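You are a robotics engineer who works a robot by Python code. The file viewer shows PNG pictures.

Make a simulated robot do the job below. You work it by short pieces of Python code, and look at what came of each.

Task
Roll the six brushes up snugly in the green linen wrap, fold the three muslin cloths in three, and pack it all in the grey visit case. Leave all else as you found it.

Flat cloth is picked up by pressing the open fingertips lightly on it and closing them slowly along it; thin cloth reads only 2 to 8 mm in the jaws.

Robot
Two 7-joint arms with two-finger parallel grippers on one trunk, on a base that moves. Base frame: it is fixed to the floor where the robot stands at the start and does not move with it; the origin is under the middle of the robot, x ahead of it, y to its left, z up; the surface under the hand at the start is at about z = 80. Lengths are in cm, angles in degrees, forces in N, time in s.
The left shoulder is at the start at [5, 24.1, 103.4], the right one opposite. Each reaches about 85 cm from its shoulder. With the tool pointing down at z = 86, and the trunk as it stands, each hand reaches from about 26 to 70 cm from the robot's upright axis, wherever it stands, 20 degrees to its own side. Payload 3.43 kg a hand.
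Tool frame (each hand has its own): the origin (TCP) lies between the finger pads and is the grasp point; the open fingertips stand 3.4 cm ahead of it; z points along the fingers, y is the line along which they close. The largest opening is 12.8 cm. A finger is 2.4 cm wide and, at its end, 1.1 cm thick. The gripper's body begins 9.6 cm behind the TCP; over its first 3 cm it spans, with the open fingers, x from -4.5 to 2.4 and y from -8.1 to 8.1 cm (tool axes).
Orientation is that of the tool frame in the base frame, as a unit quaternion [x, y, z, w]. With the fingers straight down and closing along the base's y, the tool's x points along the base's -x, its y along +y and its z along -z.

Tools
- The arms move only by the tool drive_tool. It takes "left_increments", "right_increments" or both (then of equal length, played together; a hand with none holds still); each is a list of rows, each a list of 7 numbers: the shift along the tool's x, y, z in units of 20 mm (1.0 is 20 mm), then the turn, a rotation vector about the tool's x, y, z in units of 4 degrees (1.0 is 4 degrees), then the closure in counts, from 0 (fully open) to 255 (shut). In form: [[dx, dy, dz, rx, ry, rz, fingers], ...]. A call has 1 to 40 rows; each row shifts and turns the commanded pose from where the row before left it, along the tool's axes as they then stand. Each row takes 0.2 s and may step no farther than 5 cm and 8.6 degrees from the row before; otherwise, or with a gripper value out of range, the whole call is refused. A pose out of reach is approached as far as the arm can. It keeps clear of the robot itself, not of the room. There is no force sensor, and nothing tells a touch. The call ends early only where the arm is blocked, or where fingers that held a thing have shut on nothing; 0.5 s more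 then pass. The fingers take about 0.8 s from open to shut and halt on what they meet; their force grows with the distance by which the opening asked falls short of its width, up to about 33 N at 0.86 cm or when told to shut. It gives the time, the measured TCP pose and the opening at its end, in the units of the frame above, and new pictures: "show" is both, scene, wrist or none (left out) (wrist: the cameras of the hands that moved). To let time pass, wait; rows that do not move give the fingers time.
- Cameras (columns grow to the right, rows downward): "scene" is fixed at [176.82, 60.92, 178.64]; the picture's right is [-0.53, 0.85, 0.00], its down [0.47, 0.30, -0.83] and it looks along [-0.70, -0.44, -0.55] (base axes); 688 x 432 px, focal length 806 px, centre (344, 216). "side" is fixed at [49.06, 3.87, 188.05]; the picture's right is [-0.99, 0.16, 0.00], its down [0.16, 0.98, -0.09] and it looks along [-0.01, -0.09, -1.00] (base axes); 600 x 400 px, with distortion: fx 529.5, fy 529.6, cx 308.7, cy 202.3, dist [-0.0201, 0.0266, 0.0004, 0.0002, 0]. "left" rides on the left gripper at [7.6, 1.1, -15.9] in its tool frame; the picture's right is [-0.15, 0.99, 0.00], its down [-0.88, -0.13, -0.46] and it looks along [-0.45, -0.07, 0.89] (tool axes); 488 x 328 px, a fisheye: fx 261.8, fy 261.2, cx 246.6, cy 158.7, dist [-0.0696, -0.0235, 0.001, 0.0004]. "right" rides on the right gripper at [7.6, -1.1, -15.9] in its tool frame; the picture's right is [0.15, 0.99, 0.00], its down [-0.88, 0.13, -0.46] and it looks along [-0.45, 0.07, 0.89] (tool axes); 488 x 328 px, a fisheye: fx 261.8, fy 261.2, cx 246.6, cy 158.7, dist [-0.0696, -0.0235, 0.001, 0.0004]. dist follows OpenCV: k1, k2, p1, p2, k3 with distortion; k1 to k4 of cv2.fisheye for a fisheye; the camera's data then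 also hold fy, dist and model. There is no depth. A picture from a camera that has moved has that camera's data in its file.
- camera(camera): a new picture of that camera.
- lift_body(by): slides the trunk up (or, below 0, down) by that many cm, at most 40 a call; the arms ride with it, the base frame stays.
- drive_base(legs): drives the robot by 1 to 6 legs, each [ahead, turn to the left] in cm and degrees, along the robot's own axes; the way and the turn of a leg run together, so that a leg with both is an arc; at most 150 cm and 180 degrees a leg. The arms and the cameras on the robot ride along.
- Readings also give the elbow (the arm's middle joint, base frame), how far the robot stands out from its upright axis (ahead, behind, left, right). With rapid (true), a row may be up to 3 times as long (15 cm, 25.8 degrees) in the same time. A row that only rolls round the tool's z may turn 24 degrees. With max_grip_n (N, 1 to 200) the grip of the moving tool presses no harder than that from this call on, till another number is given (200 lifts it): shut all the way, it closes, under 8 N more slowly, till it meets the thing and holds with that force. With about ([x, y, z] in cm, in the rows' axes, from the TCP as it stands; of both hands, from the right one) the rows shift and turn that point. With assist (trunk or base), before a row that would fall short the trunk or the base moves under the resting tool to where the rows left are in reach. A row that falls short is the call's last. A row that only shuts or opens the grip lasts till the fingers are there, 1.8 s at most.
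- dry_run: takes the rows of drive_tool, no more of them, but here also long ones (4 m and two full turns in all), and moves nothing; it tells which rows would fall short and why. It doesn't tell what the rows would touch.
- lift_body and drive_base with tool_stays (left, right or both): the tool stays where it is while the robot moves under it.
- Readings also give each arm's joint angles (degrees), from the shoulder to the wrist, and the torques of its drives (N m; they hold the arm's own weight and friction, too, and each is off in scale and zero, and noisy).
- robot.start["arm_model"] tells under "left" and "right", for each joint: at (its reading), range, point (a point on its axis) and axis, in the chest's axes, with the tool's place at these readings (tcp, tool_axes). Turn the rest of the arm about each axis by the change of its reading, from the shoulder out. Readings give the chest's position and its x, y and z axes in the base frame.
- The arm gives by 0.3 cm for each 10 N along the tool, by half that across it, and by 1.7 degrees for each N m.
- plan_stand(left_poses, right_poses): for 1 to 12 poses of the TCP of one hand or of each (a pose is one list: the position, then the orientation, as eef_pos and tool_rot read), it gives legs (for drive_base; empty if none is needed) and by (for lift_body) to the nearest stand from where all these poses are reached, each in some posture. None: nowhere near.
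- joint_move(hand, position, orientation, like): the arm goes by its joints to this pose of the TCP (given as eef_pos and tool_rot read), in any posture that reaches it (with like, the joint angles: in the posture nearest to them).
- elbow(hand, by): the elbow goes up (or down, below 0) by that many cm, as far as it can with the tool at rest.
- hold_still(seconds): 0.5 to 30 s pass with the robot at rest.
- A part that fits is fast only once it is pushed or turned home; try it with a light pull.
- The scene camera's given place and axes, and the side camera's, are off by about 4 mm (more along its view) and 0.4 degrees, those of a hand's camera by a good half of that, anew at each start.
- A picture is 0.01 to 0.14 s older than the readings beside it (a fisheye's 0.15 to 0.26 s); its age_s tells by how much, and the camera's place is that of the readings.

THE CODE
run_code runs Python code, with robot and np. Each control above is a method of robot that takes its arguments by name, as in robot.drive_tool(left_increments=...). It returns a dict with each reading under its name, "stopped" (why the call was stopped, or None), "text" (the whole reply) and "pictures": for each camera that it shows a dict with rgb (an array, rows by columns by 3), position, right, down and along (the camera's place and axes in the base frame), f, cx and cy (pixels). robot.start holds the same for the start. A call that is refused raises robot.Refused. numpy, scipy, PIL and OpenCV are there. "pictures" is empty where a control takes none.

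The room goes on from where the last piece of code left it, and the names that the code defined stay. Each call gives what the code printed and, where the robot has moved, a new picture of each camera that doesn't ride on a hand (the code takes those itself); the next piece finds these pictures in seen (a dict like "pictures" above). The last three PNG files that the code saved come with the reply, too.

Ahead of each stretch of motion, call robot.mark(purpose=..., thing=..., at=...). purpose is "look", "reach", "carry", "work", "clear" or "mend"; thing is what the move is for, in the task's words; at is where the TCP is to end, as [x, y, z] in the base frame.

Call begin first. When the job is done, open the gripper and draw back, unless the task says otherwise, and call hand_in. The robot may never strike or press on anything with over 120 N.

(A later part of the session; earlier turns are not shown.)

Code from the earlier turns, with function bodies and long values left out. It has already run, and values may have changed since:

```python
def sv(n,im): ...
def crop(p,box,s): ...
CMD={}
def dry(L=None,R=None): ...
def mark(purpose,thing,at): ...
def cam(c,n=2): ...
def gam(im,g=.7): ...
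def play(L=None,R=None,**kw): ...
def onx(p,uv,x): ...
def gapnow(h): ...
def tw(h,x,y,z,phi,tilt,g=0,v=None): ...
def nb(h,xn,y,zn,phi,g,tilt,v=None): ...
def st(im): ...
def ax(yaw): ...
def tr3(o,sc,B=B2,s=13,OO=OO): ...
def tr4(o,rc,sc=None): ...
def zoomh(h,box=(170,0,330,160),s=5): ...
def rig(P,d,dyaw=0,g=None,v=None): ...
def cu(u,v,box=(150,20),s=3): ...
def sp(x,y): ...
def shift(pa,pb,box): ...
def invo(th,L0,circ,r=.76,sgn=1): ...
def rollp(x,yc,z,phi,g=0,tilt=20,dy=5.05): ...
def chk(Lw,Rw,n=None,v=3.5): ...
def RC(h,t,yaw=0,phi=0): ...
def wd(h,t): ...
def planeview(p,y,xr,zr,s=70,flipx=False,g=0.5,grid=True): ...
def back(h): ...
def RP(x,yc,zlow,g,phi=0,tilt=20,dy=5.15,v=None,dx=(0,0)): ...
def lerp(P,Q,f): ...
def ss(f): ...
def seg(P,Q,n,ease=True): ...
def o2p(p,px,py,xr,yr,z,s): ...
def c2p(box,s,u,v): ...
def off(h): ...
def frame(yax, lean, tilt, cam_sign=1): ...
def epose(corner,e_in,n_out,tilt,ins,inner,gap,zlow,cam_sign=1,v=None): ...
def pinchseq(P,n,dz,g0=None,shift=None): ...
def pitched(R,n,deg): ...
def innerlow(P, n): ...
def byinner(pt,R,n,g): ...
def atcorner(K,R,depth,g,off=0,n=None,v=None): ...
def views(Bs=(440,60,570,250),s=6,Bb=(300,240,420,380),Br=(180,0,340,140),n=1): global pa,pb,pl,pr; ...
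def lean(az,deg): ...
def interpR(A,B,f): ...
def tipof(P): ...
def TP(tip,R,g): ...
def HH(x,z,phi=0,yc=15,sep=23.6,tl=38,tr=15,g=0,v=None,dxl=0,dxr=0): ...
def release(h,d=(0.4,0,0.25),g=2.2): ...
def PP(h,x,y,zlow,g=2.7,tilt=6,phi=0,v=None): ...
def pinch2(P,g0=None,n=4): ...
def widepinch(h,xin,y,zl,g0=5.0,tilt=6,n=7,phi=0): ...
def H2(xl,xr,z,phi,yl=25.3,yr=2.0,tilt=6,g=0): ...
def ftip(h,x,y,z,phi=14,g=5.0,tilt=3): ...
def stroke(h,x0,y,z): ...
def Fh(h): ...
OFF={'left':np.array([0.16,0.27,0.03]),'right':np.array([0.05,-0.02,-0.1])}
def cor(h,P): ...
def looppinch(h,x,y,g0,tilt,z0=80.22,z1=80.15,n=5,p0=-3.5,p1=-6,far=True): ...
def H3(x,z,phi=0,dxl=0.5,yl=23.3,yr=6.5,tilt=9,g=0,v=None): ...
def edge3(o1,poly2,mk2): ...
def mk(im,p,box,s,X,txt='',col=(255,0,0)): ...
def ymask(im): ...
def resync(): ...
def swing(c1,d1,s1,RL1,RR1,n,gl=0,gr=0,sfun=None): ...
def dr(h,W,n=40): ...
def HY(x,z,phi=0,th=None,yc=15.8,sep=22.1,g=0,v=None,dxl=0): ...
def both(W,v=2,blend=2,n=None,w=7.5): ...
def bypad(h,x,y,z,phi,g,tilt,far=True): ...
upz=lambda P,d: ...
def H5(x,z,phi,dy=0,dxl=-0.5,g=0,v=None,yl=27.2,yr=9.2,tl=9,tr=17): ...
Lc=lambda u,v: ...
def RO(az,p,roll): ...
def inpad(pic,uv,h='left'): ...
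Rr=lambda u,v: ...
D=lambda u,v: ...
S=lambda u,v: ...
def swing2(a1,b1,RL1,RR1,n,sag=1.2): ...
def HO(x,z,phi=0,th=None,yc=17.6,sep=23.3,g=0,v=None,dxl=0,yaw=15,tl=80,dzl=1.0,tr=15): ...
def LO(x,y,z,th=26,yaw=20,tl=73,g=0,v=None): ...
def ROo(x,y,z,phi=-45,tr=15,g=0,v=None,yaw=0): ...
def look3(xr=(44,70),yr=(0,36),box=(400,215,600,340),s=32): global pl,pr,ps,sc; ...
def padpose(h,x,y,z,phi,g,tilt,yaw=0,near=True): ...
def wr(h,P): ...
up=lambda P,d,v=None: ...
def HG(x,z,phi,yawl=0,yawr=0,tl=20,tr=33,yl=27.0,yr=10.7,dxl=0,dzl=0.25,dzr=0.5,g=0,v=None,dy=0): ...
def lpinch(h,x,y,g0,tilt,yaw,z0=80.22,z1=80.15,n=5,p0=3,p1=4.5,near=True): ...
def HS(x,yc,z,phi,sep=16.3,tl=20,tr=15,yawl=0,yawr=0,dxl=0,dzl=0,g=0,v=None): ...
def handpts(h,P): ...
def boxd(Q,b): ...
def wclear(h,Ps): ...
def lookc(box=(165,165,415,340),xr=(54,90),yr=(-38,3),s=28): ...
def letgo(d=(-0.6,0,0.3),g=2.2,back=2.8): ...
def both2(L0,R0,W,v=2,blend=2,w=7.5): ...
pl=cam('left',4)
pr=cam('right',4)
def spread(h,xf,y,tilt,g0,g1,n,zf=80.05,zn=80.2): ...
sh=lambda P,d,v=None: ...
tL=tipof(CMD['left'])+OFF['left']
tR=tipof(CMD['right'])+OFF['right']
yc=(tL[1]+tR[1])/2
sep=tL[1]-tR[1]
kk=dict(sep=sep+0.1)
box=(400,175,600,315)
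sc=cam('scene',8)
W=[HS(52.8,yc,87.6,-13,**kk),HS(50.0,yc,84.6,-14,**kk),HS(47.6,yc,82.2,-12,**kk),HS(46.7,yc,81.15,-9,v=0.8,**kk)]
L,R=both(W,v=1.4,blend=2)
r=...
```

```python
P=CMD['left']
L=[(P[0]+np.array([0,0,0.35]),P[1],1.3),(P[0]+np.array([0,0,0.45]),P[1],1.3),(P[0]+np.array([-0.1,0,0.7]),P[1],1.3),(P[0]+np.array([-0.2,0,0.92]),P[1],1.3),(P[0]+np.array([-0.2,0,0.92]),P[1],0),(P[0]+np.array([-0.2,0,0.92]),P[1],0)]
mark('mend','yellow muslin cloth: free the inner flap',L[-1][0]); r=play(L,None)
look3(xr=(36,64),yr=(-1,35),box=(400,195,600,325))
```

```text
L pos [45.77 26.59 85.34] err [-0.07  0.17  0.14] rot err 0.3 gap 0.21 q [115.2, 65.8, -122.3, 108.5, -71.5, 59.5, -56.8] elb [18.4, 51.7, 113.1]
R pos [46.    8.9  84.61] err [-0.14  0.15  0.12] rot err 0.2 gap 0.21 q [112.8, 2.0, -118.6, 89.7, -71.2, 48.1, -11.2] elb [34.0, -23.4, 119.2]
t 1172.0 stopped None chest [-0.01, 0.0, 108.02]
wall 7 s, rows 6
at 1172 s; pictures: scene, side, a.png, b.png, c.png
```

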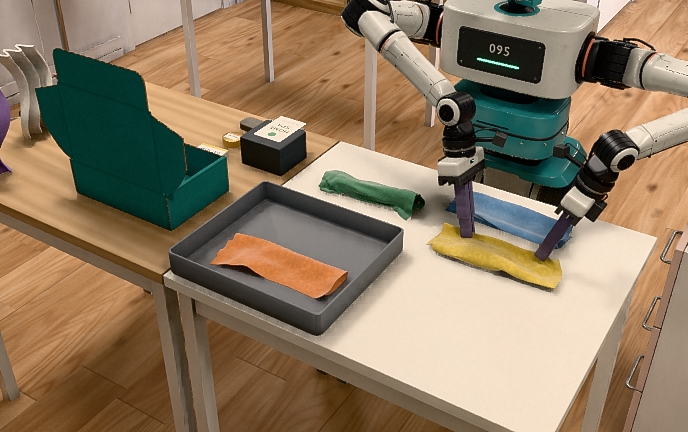

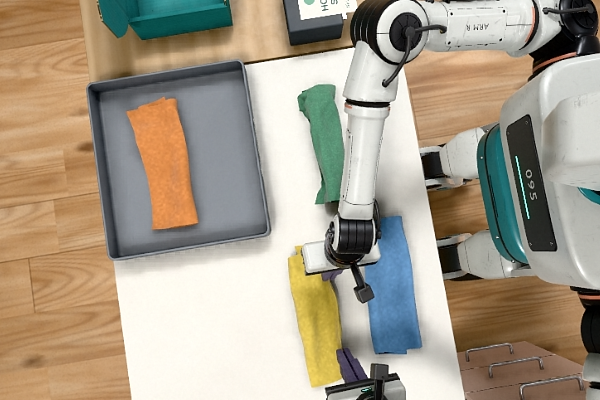

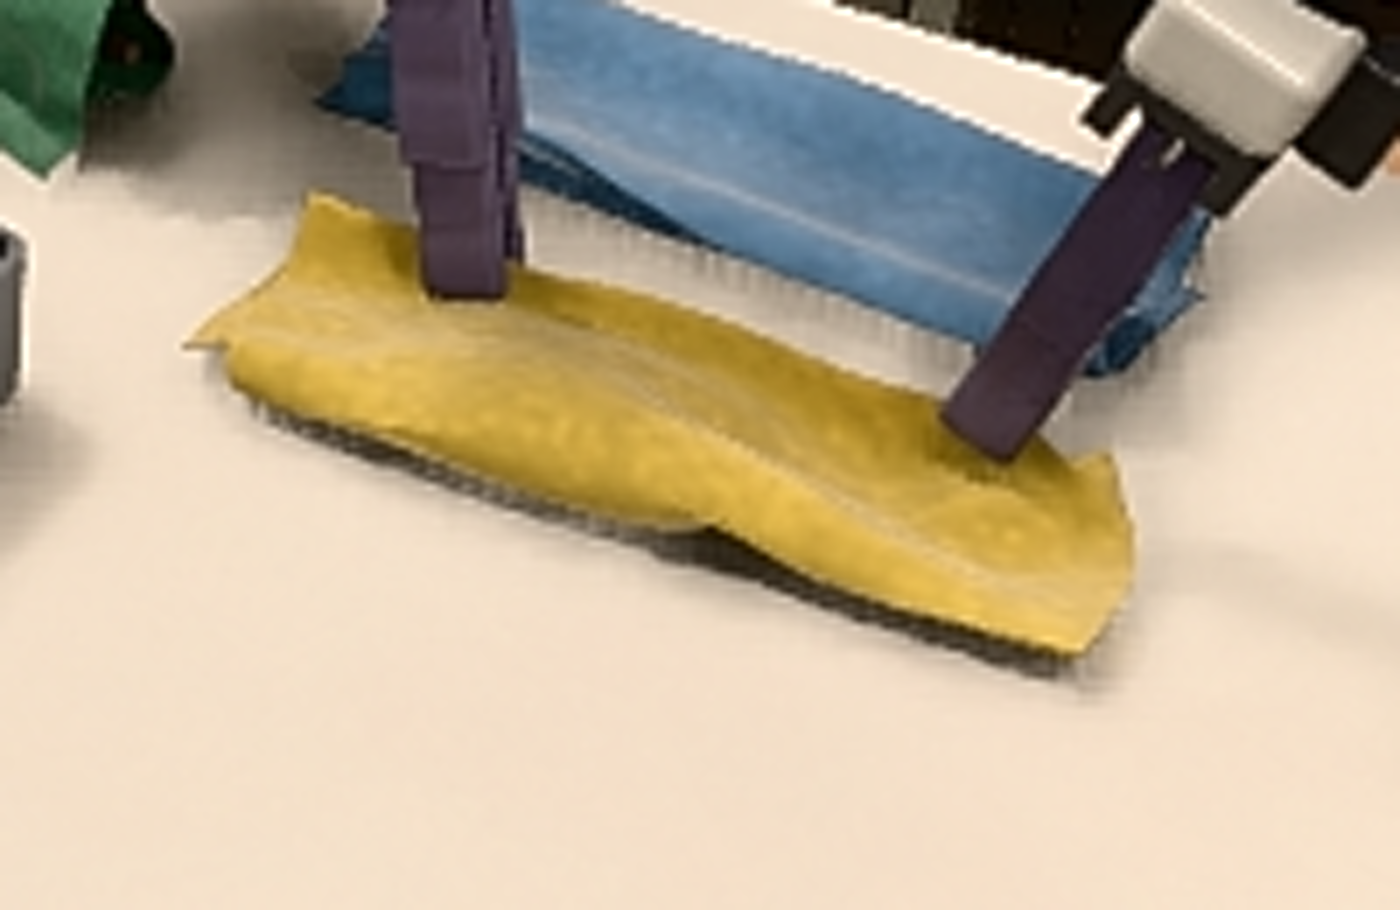

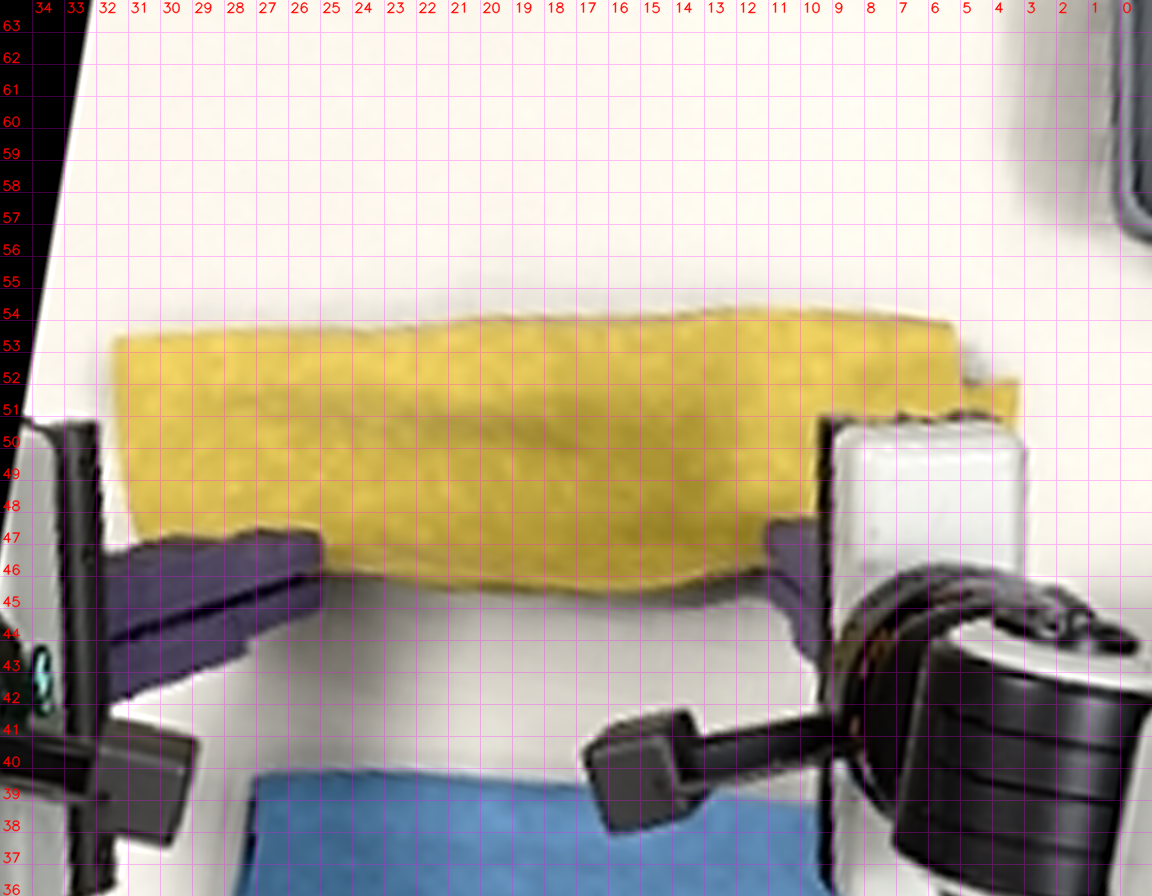

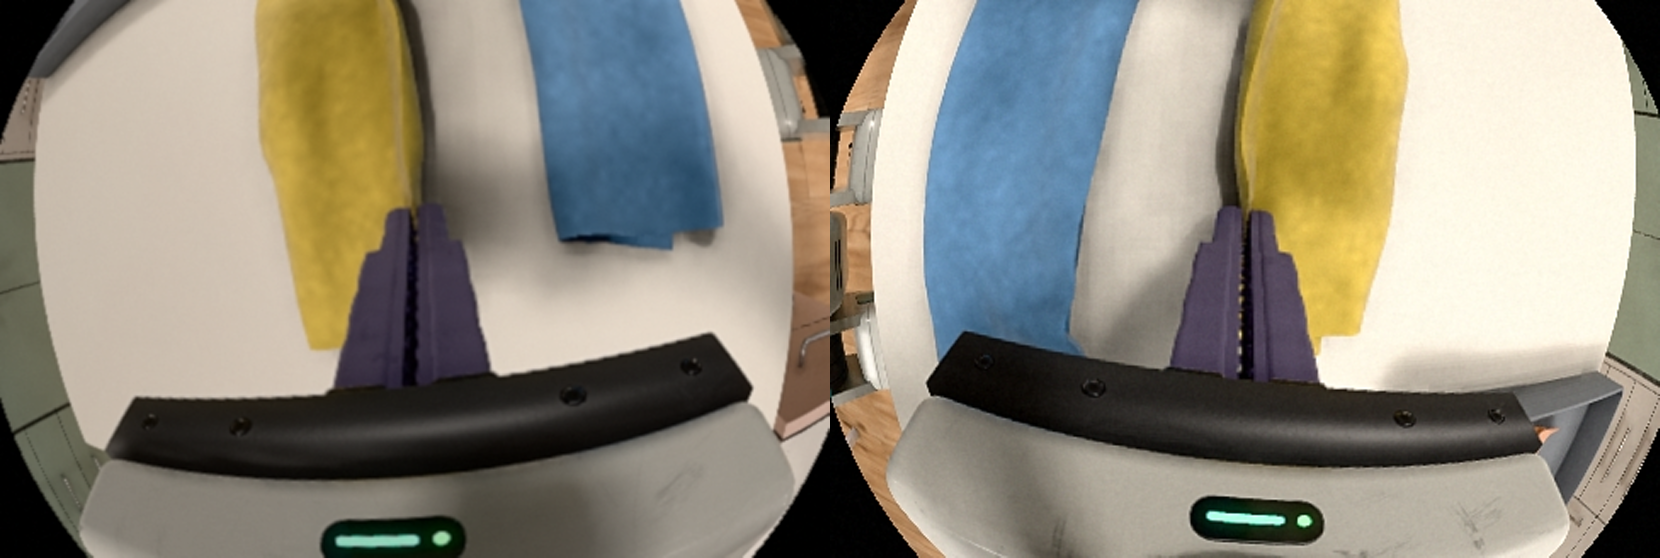

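```python
kk=dict(sep=sep+0.2,dzl=0.8)
W=[HS(47.8,yc,84.5,-9,dxl=-0.15,v=1.0,**kk),HS(50.5,yc,91.0,-12,v=1.6,**kk),HS(53.5,yc-0.5,97.0,-17,v=1.8,**kk),HS(55.0,yc-1.5,101.5,-21,**kk)]
L,R=both(W,v=2.0,blend=2)
r=dry(L,R)
if 'every row' in r['text']:
    mark('carry','yellow muslin cloth',L[-1][0]); r=play(L,R)
    look3(xr=(36,64),yr=(-1,35),box=(390,140,600,315))
```

```text
16 rows; every row is in reach
L pos [ 53.76  25.12 105.37] err [0.06 0.15 0.12] rot err 0.3 gap 0.21 q [129.0, 54.4, -111.3, 90.8, -62.1, 72.9, -60.0] elb [20.7, 48.2, 119.7]
R pos [ 53.58   7.26 104.65] err [-0.19  0.06 -0.02] rot err 0.2 gap 0.21 q [125.8, 5.2, -107.4, 74.6, -64.1, 65.4, -26.7] elb [30.5, -25.0, 125.6]
t 1175.7 stopped None chest [-0.0, 0.0, 107.98]
wall 13 s, rows 16
at 1176 s; pictures: scene, side, a.png, b.png, c.png
```

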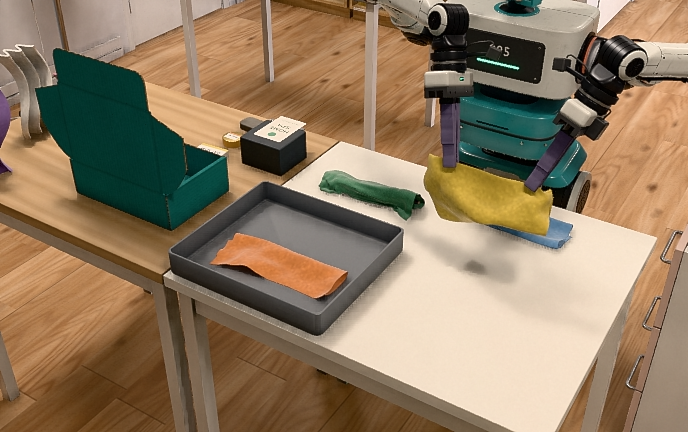

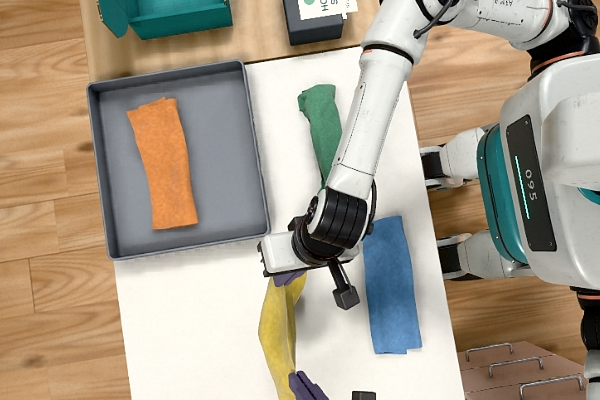

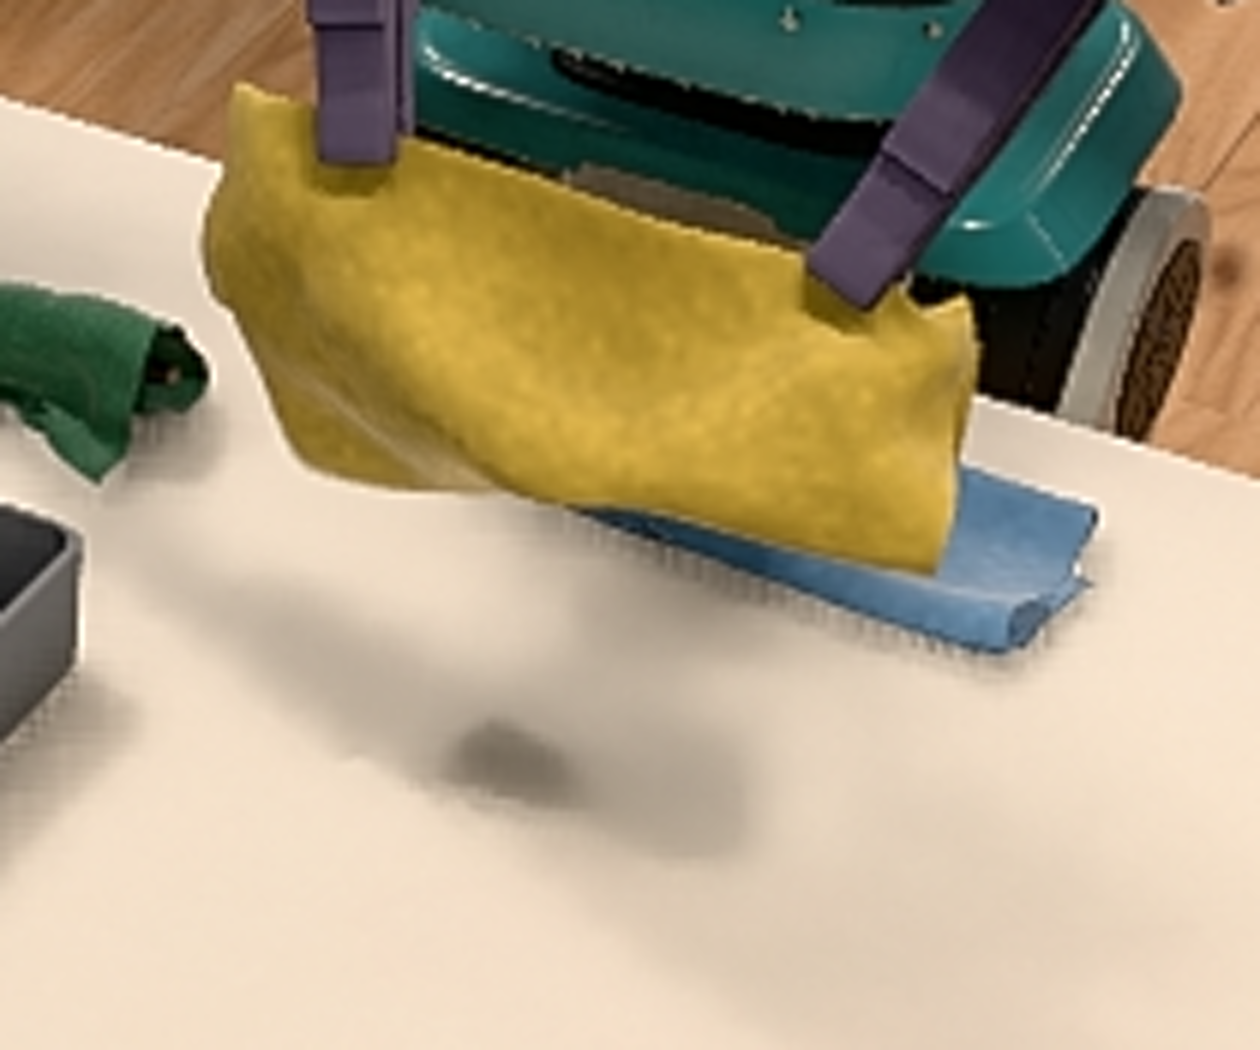

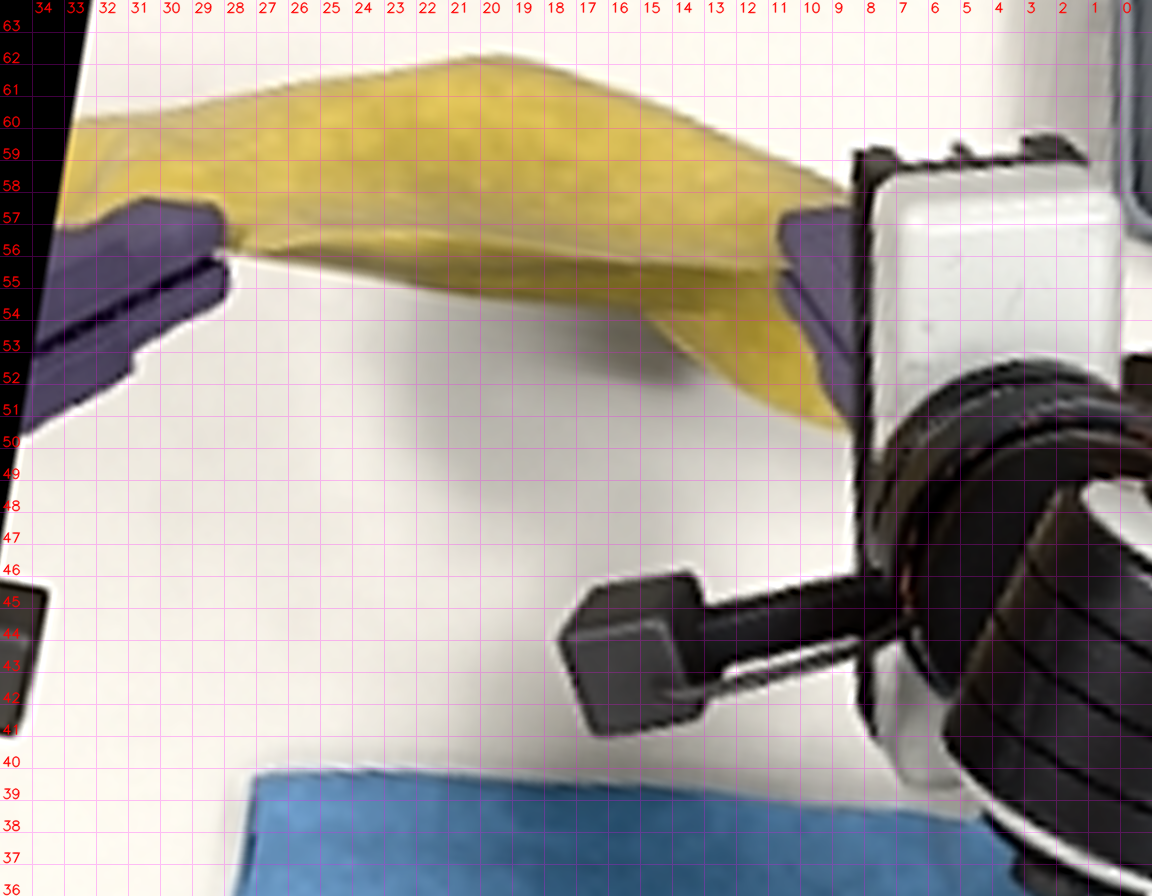

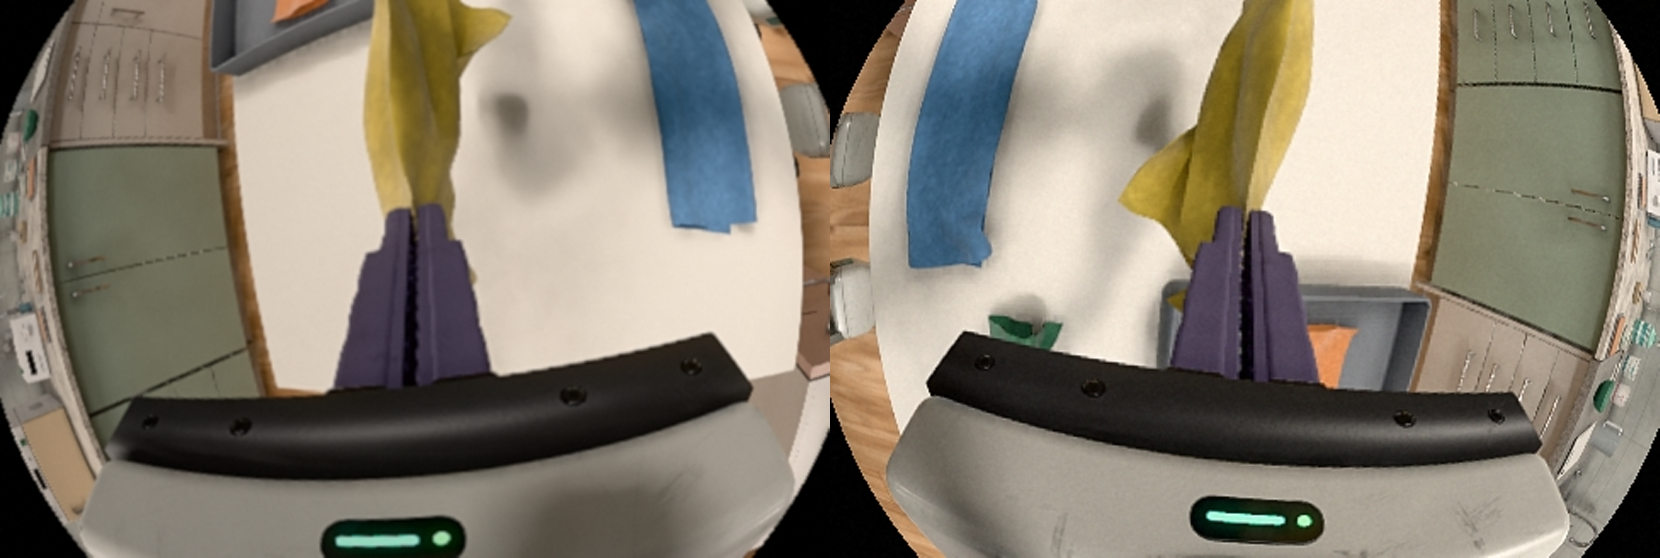

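```python
Y=17.8
W=[HS(50.5,17.2,99.5,-2,**kk),HS(48.2,Y,96.0,13,tr=17,yawr=-3,**kk),HS(49.0,Y,93.0,15,tr=18,yawr=-5,v=1.5,**kk),HS(51.3,Y,90.0,15,tr=20,yawr=-8,**kk),HS(54.0,Y,87.3,12,tr=22,yawr=-11,**kk),HS(56.7,Y,84.4,8,tr=24,yawr=-13,**kk),HS(58.2,Y,82.0,6,tr=25,yawr=-14,v=1.1,**kk)]
L,R=both(W,v=1.9,blend=2)
print(max(wr('right',p) for p in R),max(wr('left',p) for p in L),wclear('right',R))
r=dry(L,R)
if 'every row' in r['text']:
    mark('mend','yellow muslin cloth: free the inner flap',L[-1][0]); r=play(L,R)
    look3(xr=(38,66),yr=(-1,35),box=(400,195,600,325))
```

```text
57.4 56.7 (np.float64(5.59), 17, np.float64(81.34))
18 rows; every row is in reach
L pos [58.38 26.83 86.02] err [0.01 0.13 0.07] rot err 0.4 gap 0.21 q [100.9, 33.8, -116.1, 50.6, -48.9, 82.6, -79.2] elb [31.4, 39.9, 112.2]
R pos [57.94  8.44 85.13] err [-0.17  0.1  -0.03] rot err 0.1 gap 0.21 q [96.2, -0.5, -108.5, 48.3, -53.5, 62.5, -34.6] elb [35.9, -21.9, 110.7]
t 1180.5 stopped None chest [-0.0, 0.0, 108.01]
wall 14 s, rows 18
at 1180 s; pictures: scene, side, a.png, b.png, c.png
```

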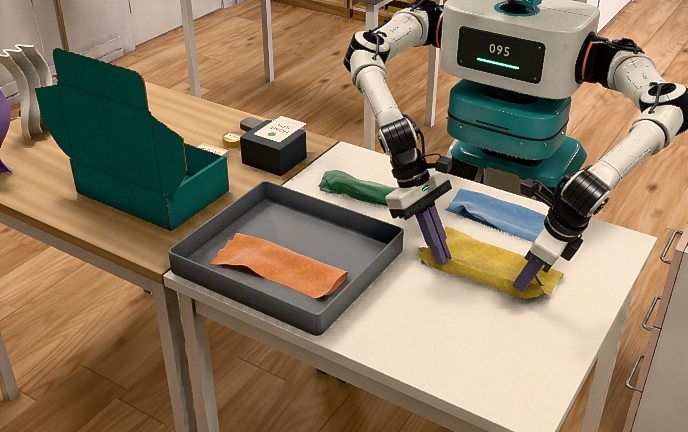

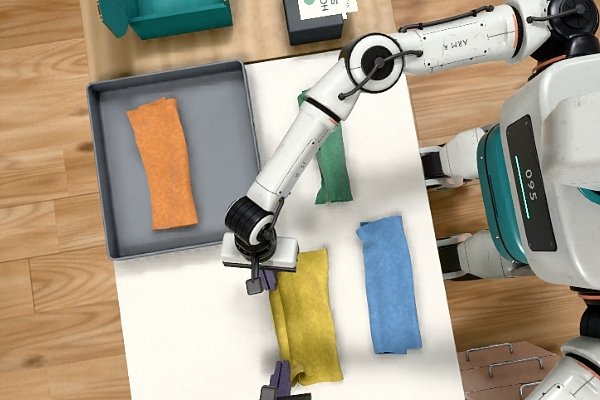

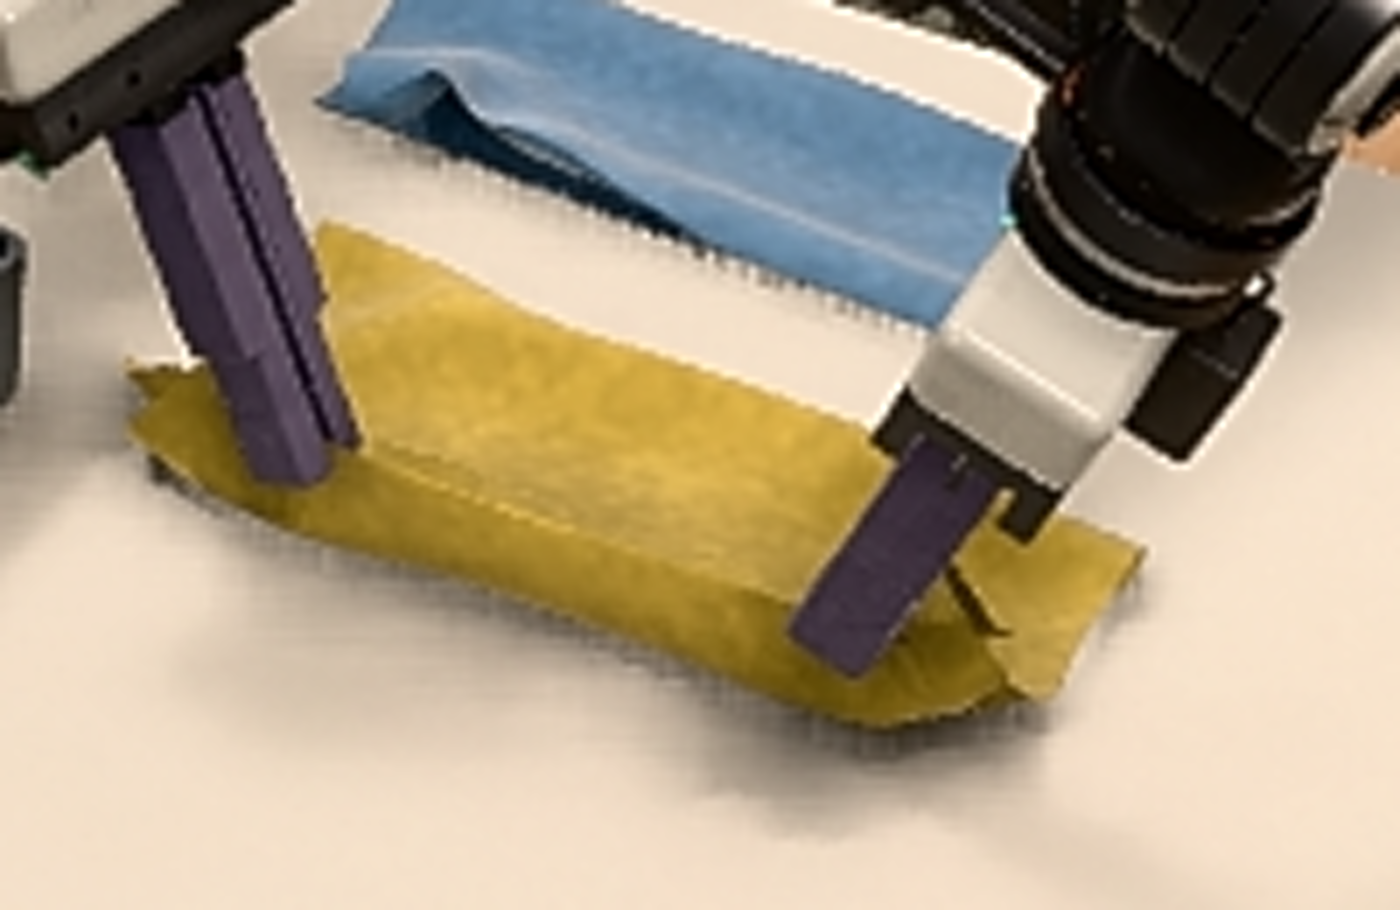

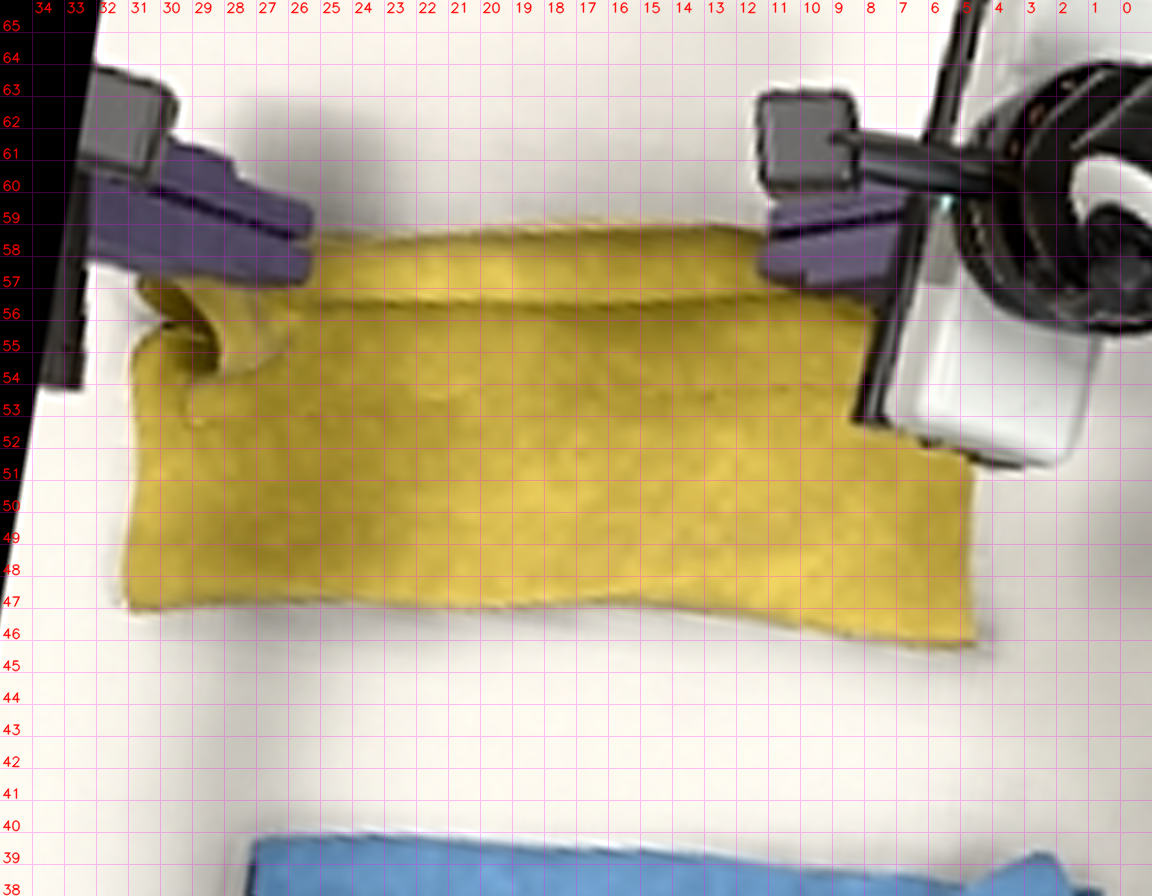

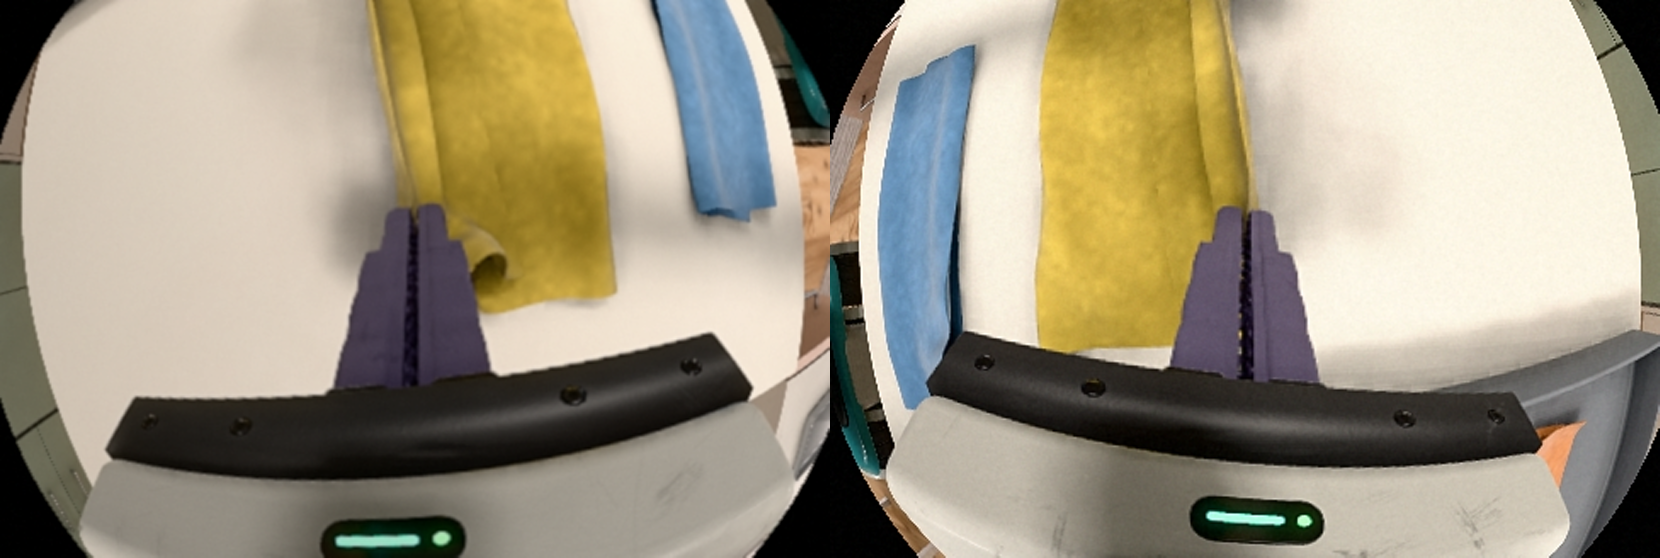

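```python
W=[HS(57.5,Y,85.5,2,tr=23,yawr=-11,v=1.2,**kk),HS(55.5,Y,92.0,-8,tr=19,yawr=-5,**kk),HS(55.3,Y-0.5,98.0,-17,**kk),HS(56.0,Y-1.5,102.0,-22,**kk)]
L,R=both(W,v=2.0,blend=2)
r=dry(L,R)
if 'every row' in r['text']:
    mark('carry','yellow muslin cloth',L[-1][0]); r=play(L,R)
    look3(xr=(38,66),yr=(-1,35),box=(390,140,600,315))
```

```text
14 rows; every row is in reach
L pos [ 54.65  25.38 105.83] err [0.01 0.18 0.1 ] rot err 0.4 gap 0.21 q [128.5, 53.8, -110.9, 89.0, -62.2, 72.5, -61.1] elb [20.9, 48.0, 119.8]
R pos [ 54.5    7.45 105.15] err [-0.22  0.02  0.  ] rot err 0.3 gap 0.21 q [127.3, 3.8, -110.0, 72.8, -62.2, 63.7, -28.3] elb [30.1, -24.3, 126.3]
t 1183.6 stopped None chest [-0.0, 0.01, 107.99]
wall 11 s, rows 14
at 1185 s; pictures: scene, side, a.png, b.png, c.png
```

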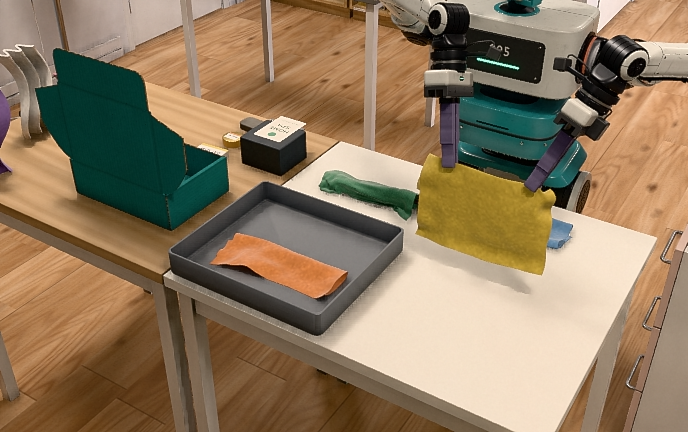

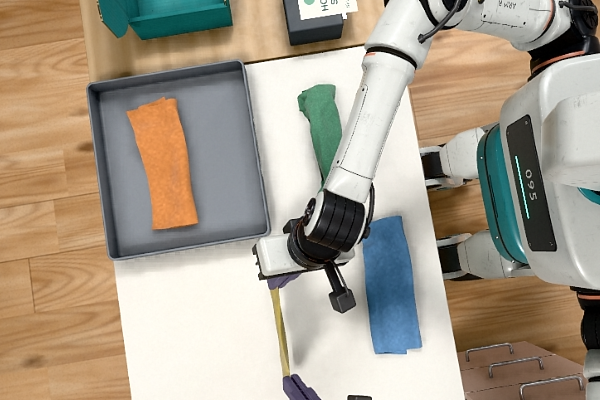

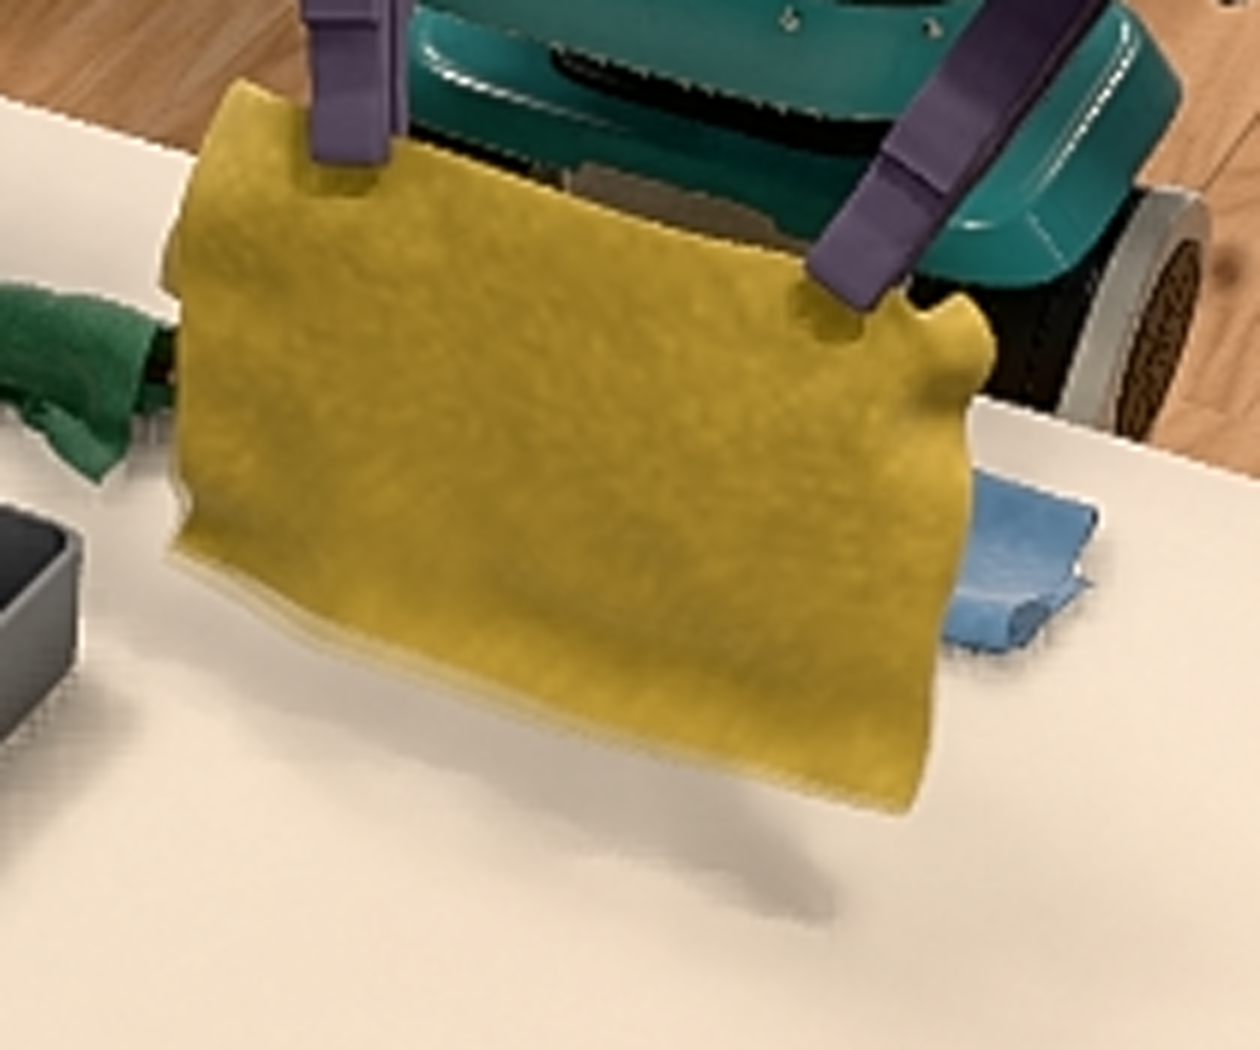

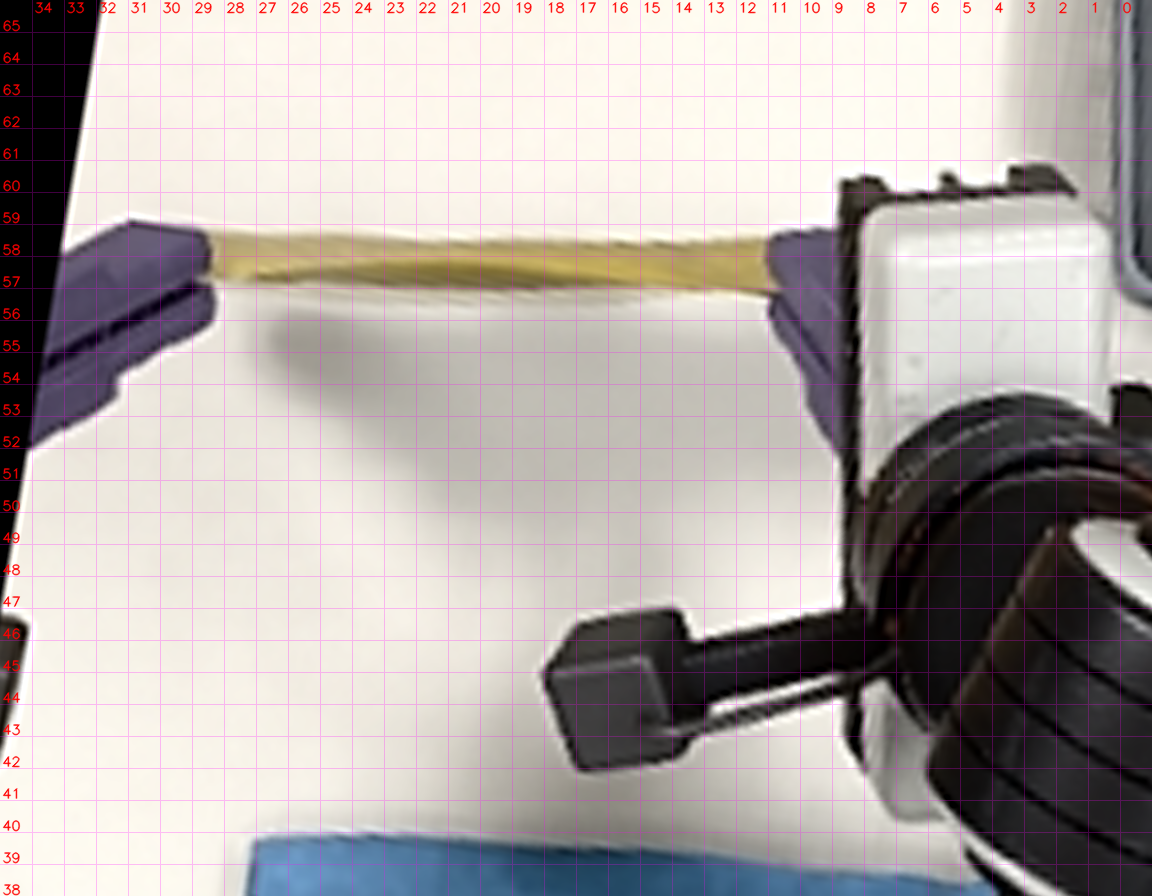

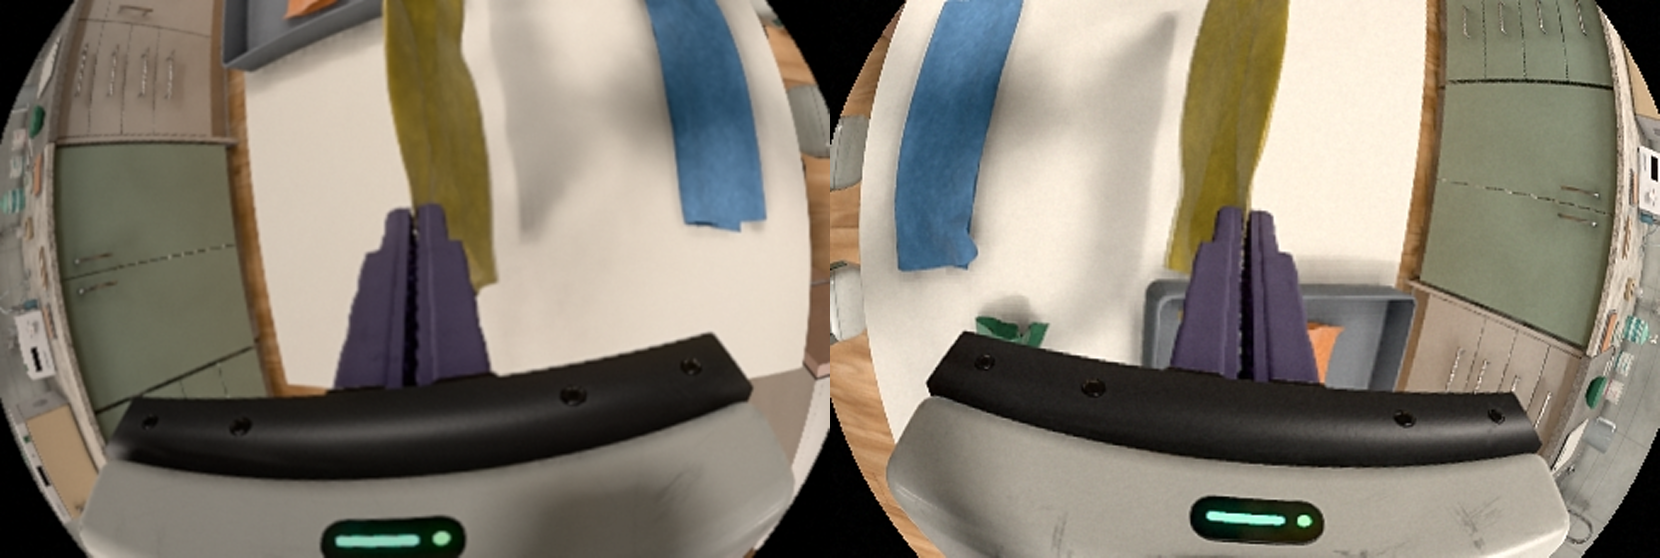

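```python
box=(390,140,600,315)
sc=cam('scene',4); ps=cam('side',2); pl=cam('left',2); pr=cam('right',2)
sv('a.png',gam(crop(sc,box,6),0.8))
for nm,(u,v),x in [('botR',(170,548),57),('bot10',(380,650),57.3),('bot17',(620,738),57),('botL',(905,812),56.5),('flapR',(170,295),55.5),('topR',(240,80),55.6),('topmid',(640,222),56),('topL',(965,295),55.6)]:
    q=c2p(box,6,u,v); print(nm,np.round(onx(sc,q,x),2))
sv('b.png',np.hstack([gam(crop(pl,(190,0,370,200),4),0.8),gam(crop(pr,(150,0,330,200),4),0.8)]))
print(tipof(CMD['left'])+OFF['left'],tipof(CMD['right'])+OFF['right'])
```

```text
botR [57.    3.34 86.42]
bot10 [57.3  11.3  85.48]
bot17 [57.   19.69 85.06]
botL [56.5  29.   85.59]
flapR [55.5   2.03 95.15]
topR [ 55.6    4.04 103.85]
topmid [ 56.    17.85 103.25]
topL [ 55.6   27.89 103.76]
[ 56.    24.31 102.8 ] [ 56.     8.29 102.  ]
at 1186 s; pictures: a.png, b.png
```

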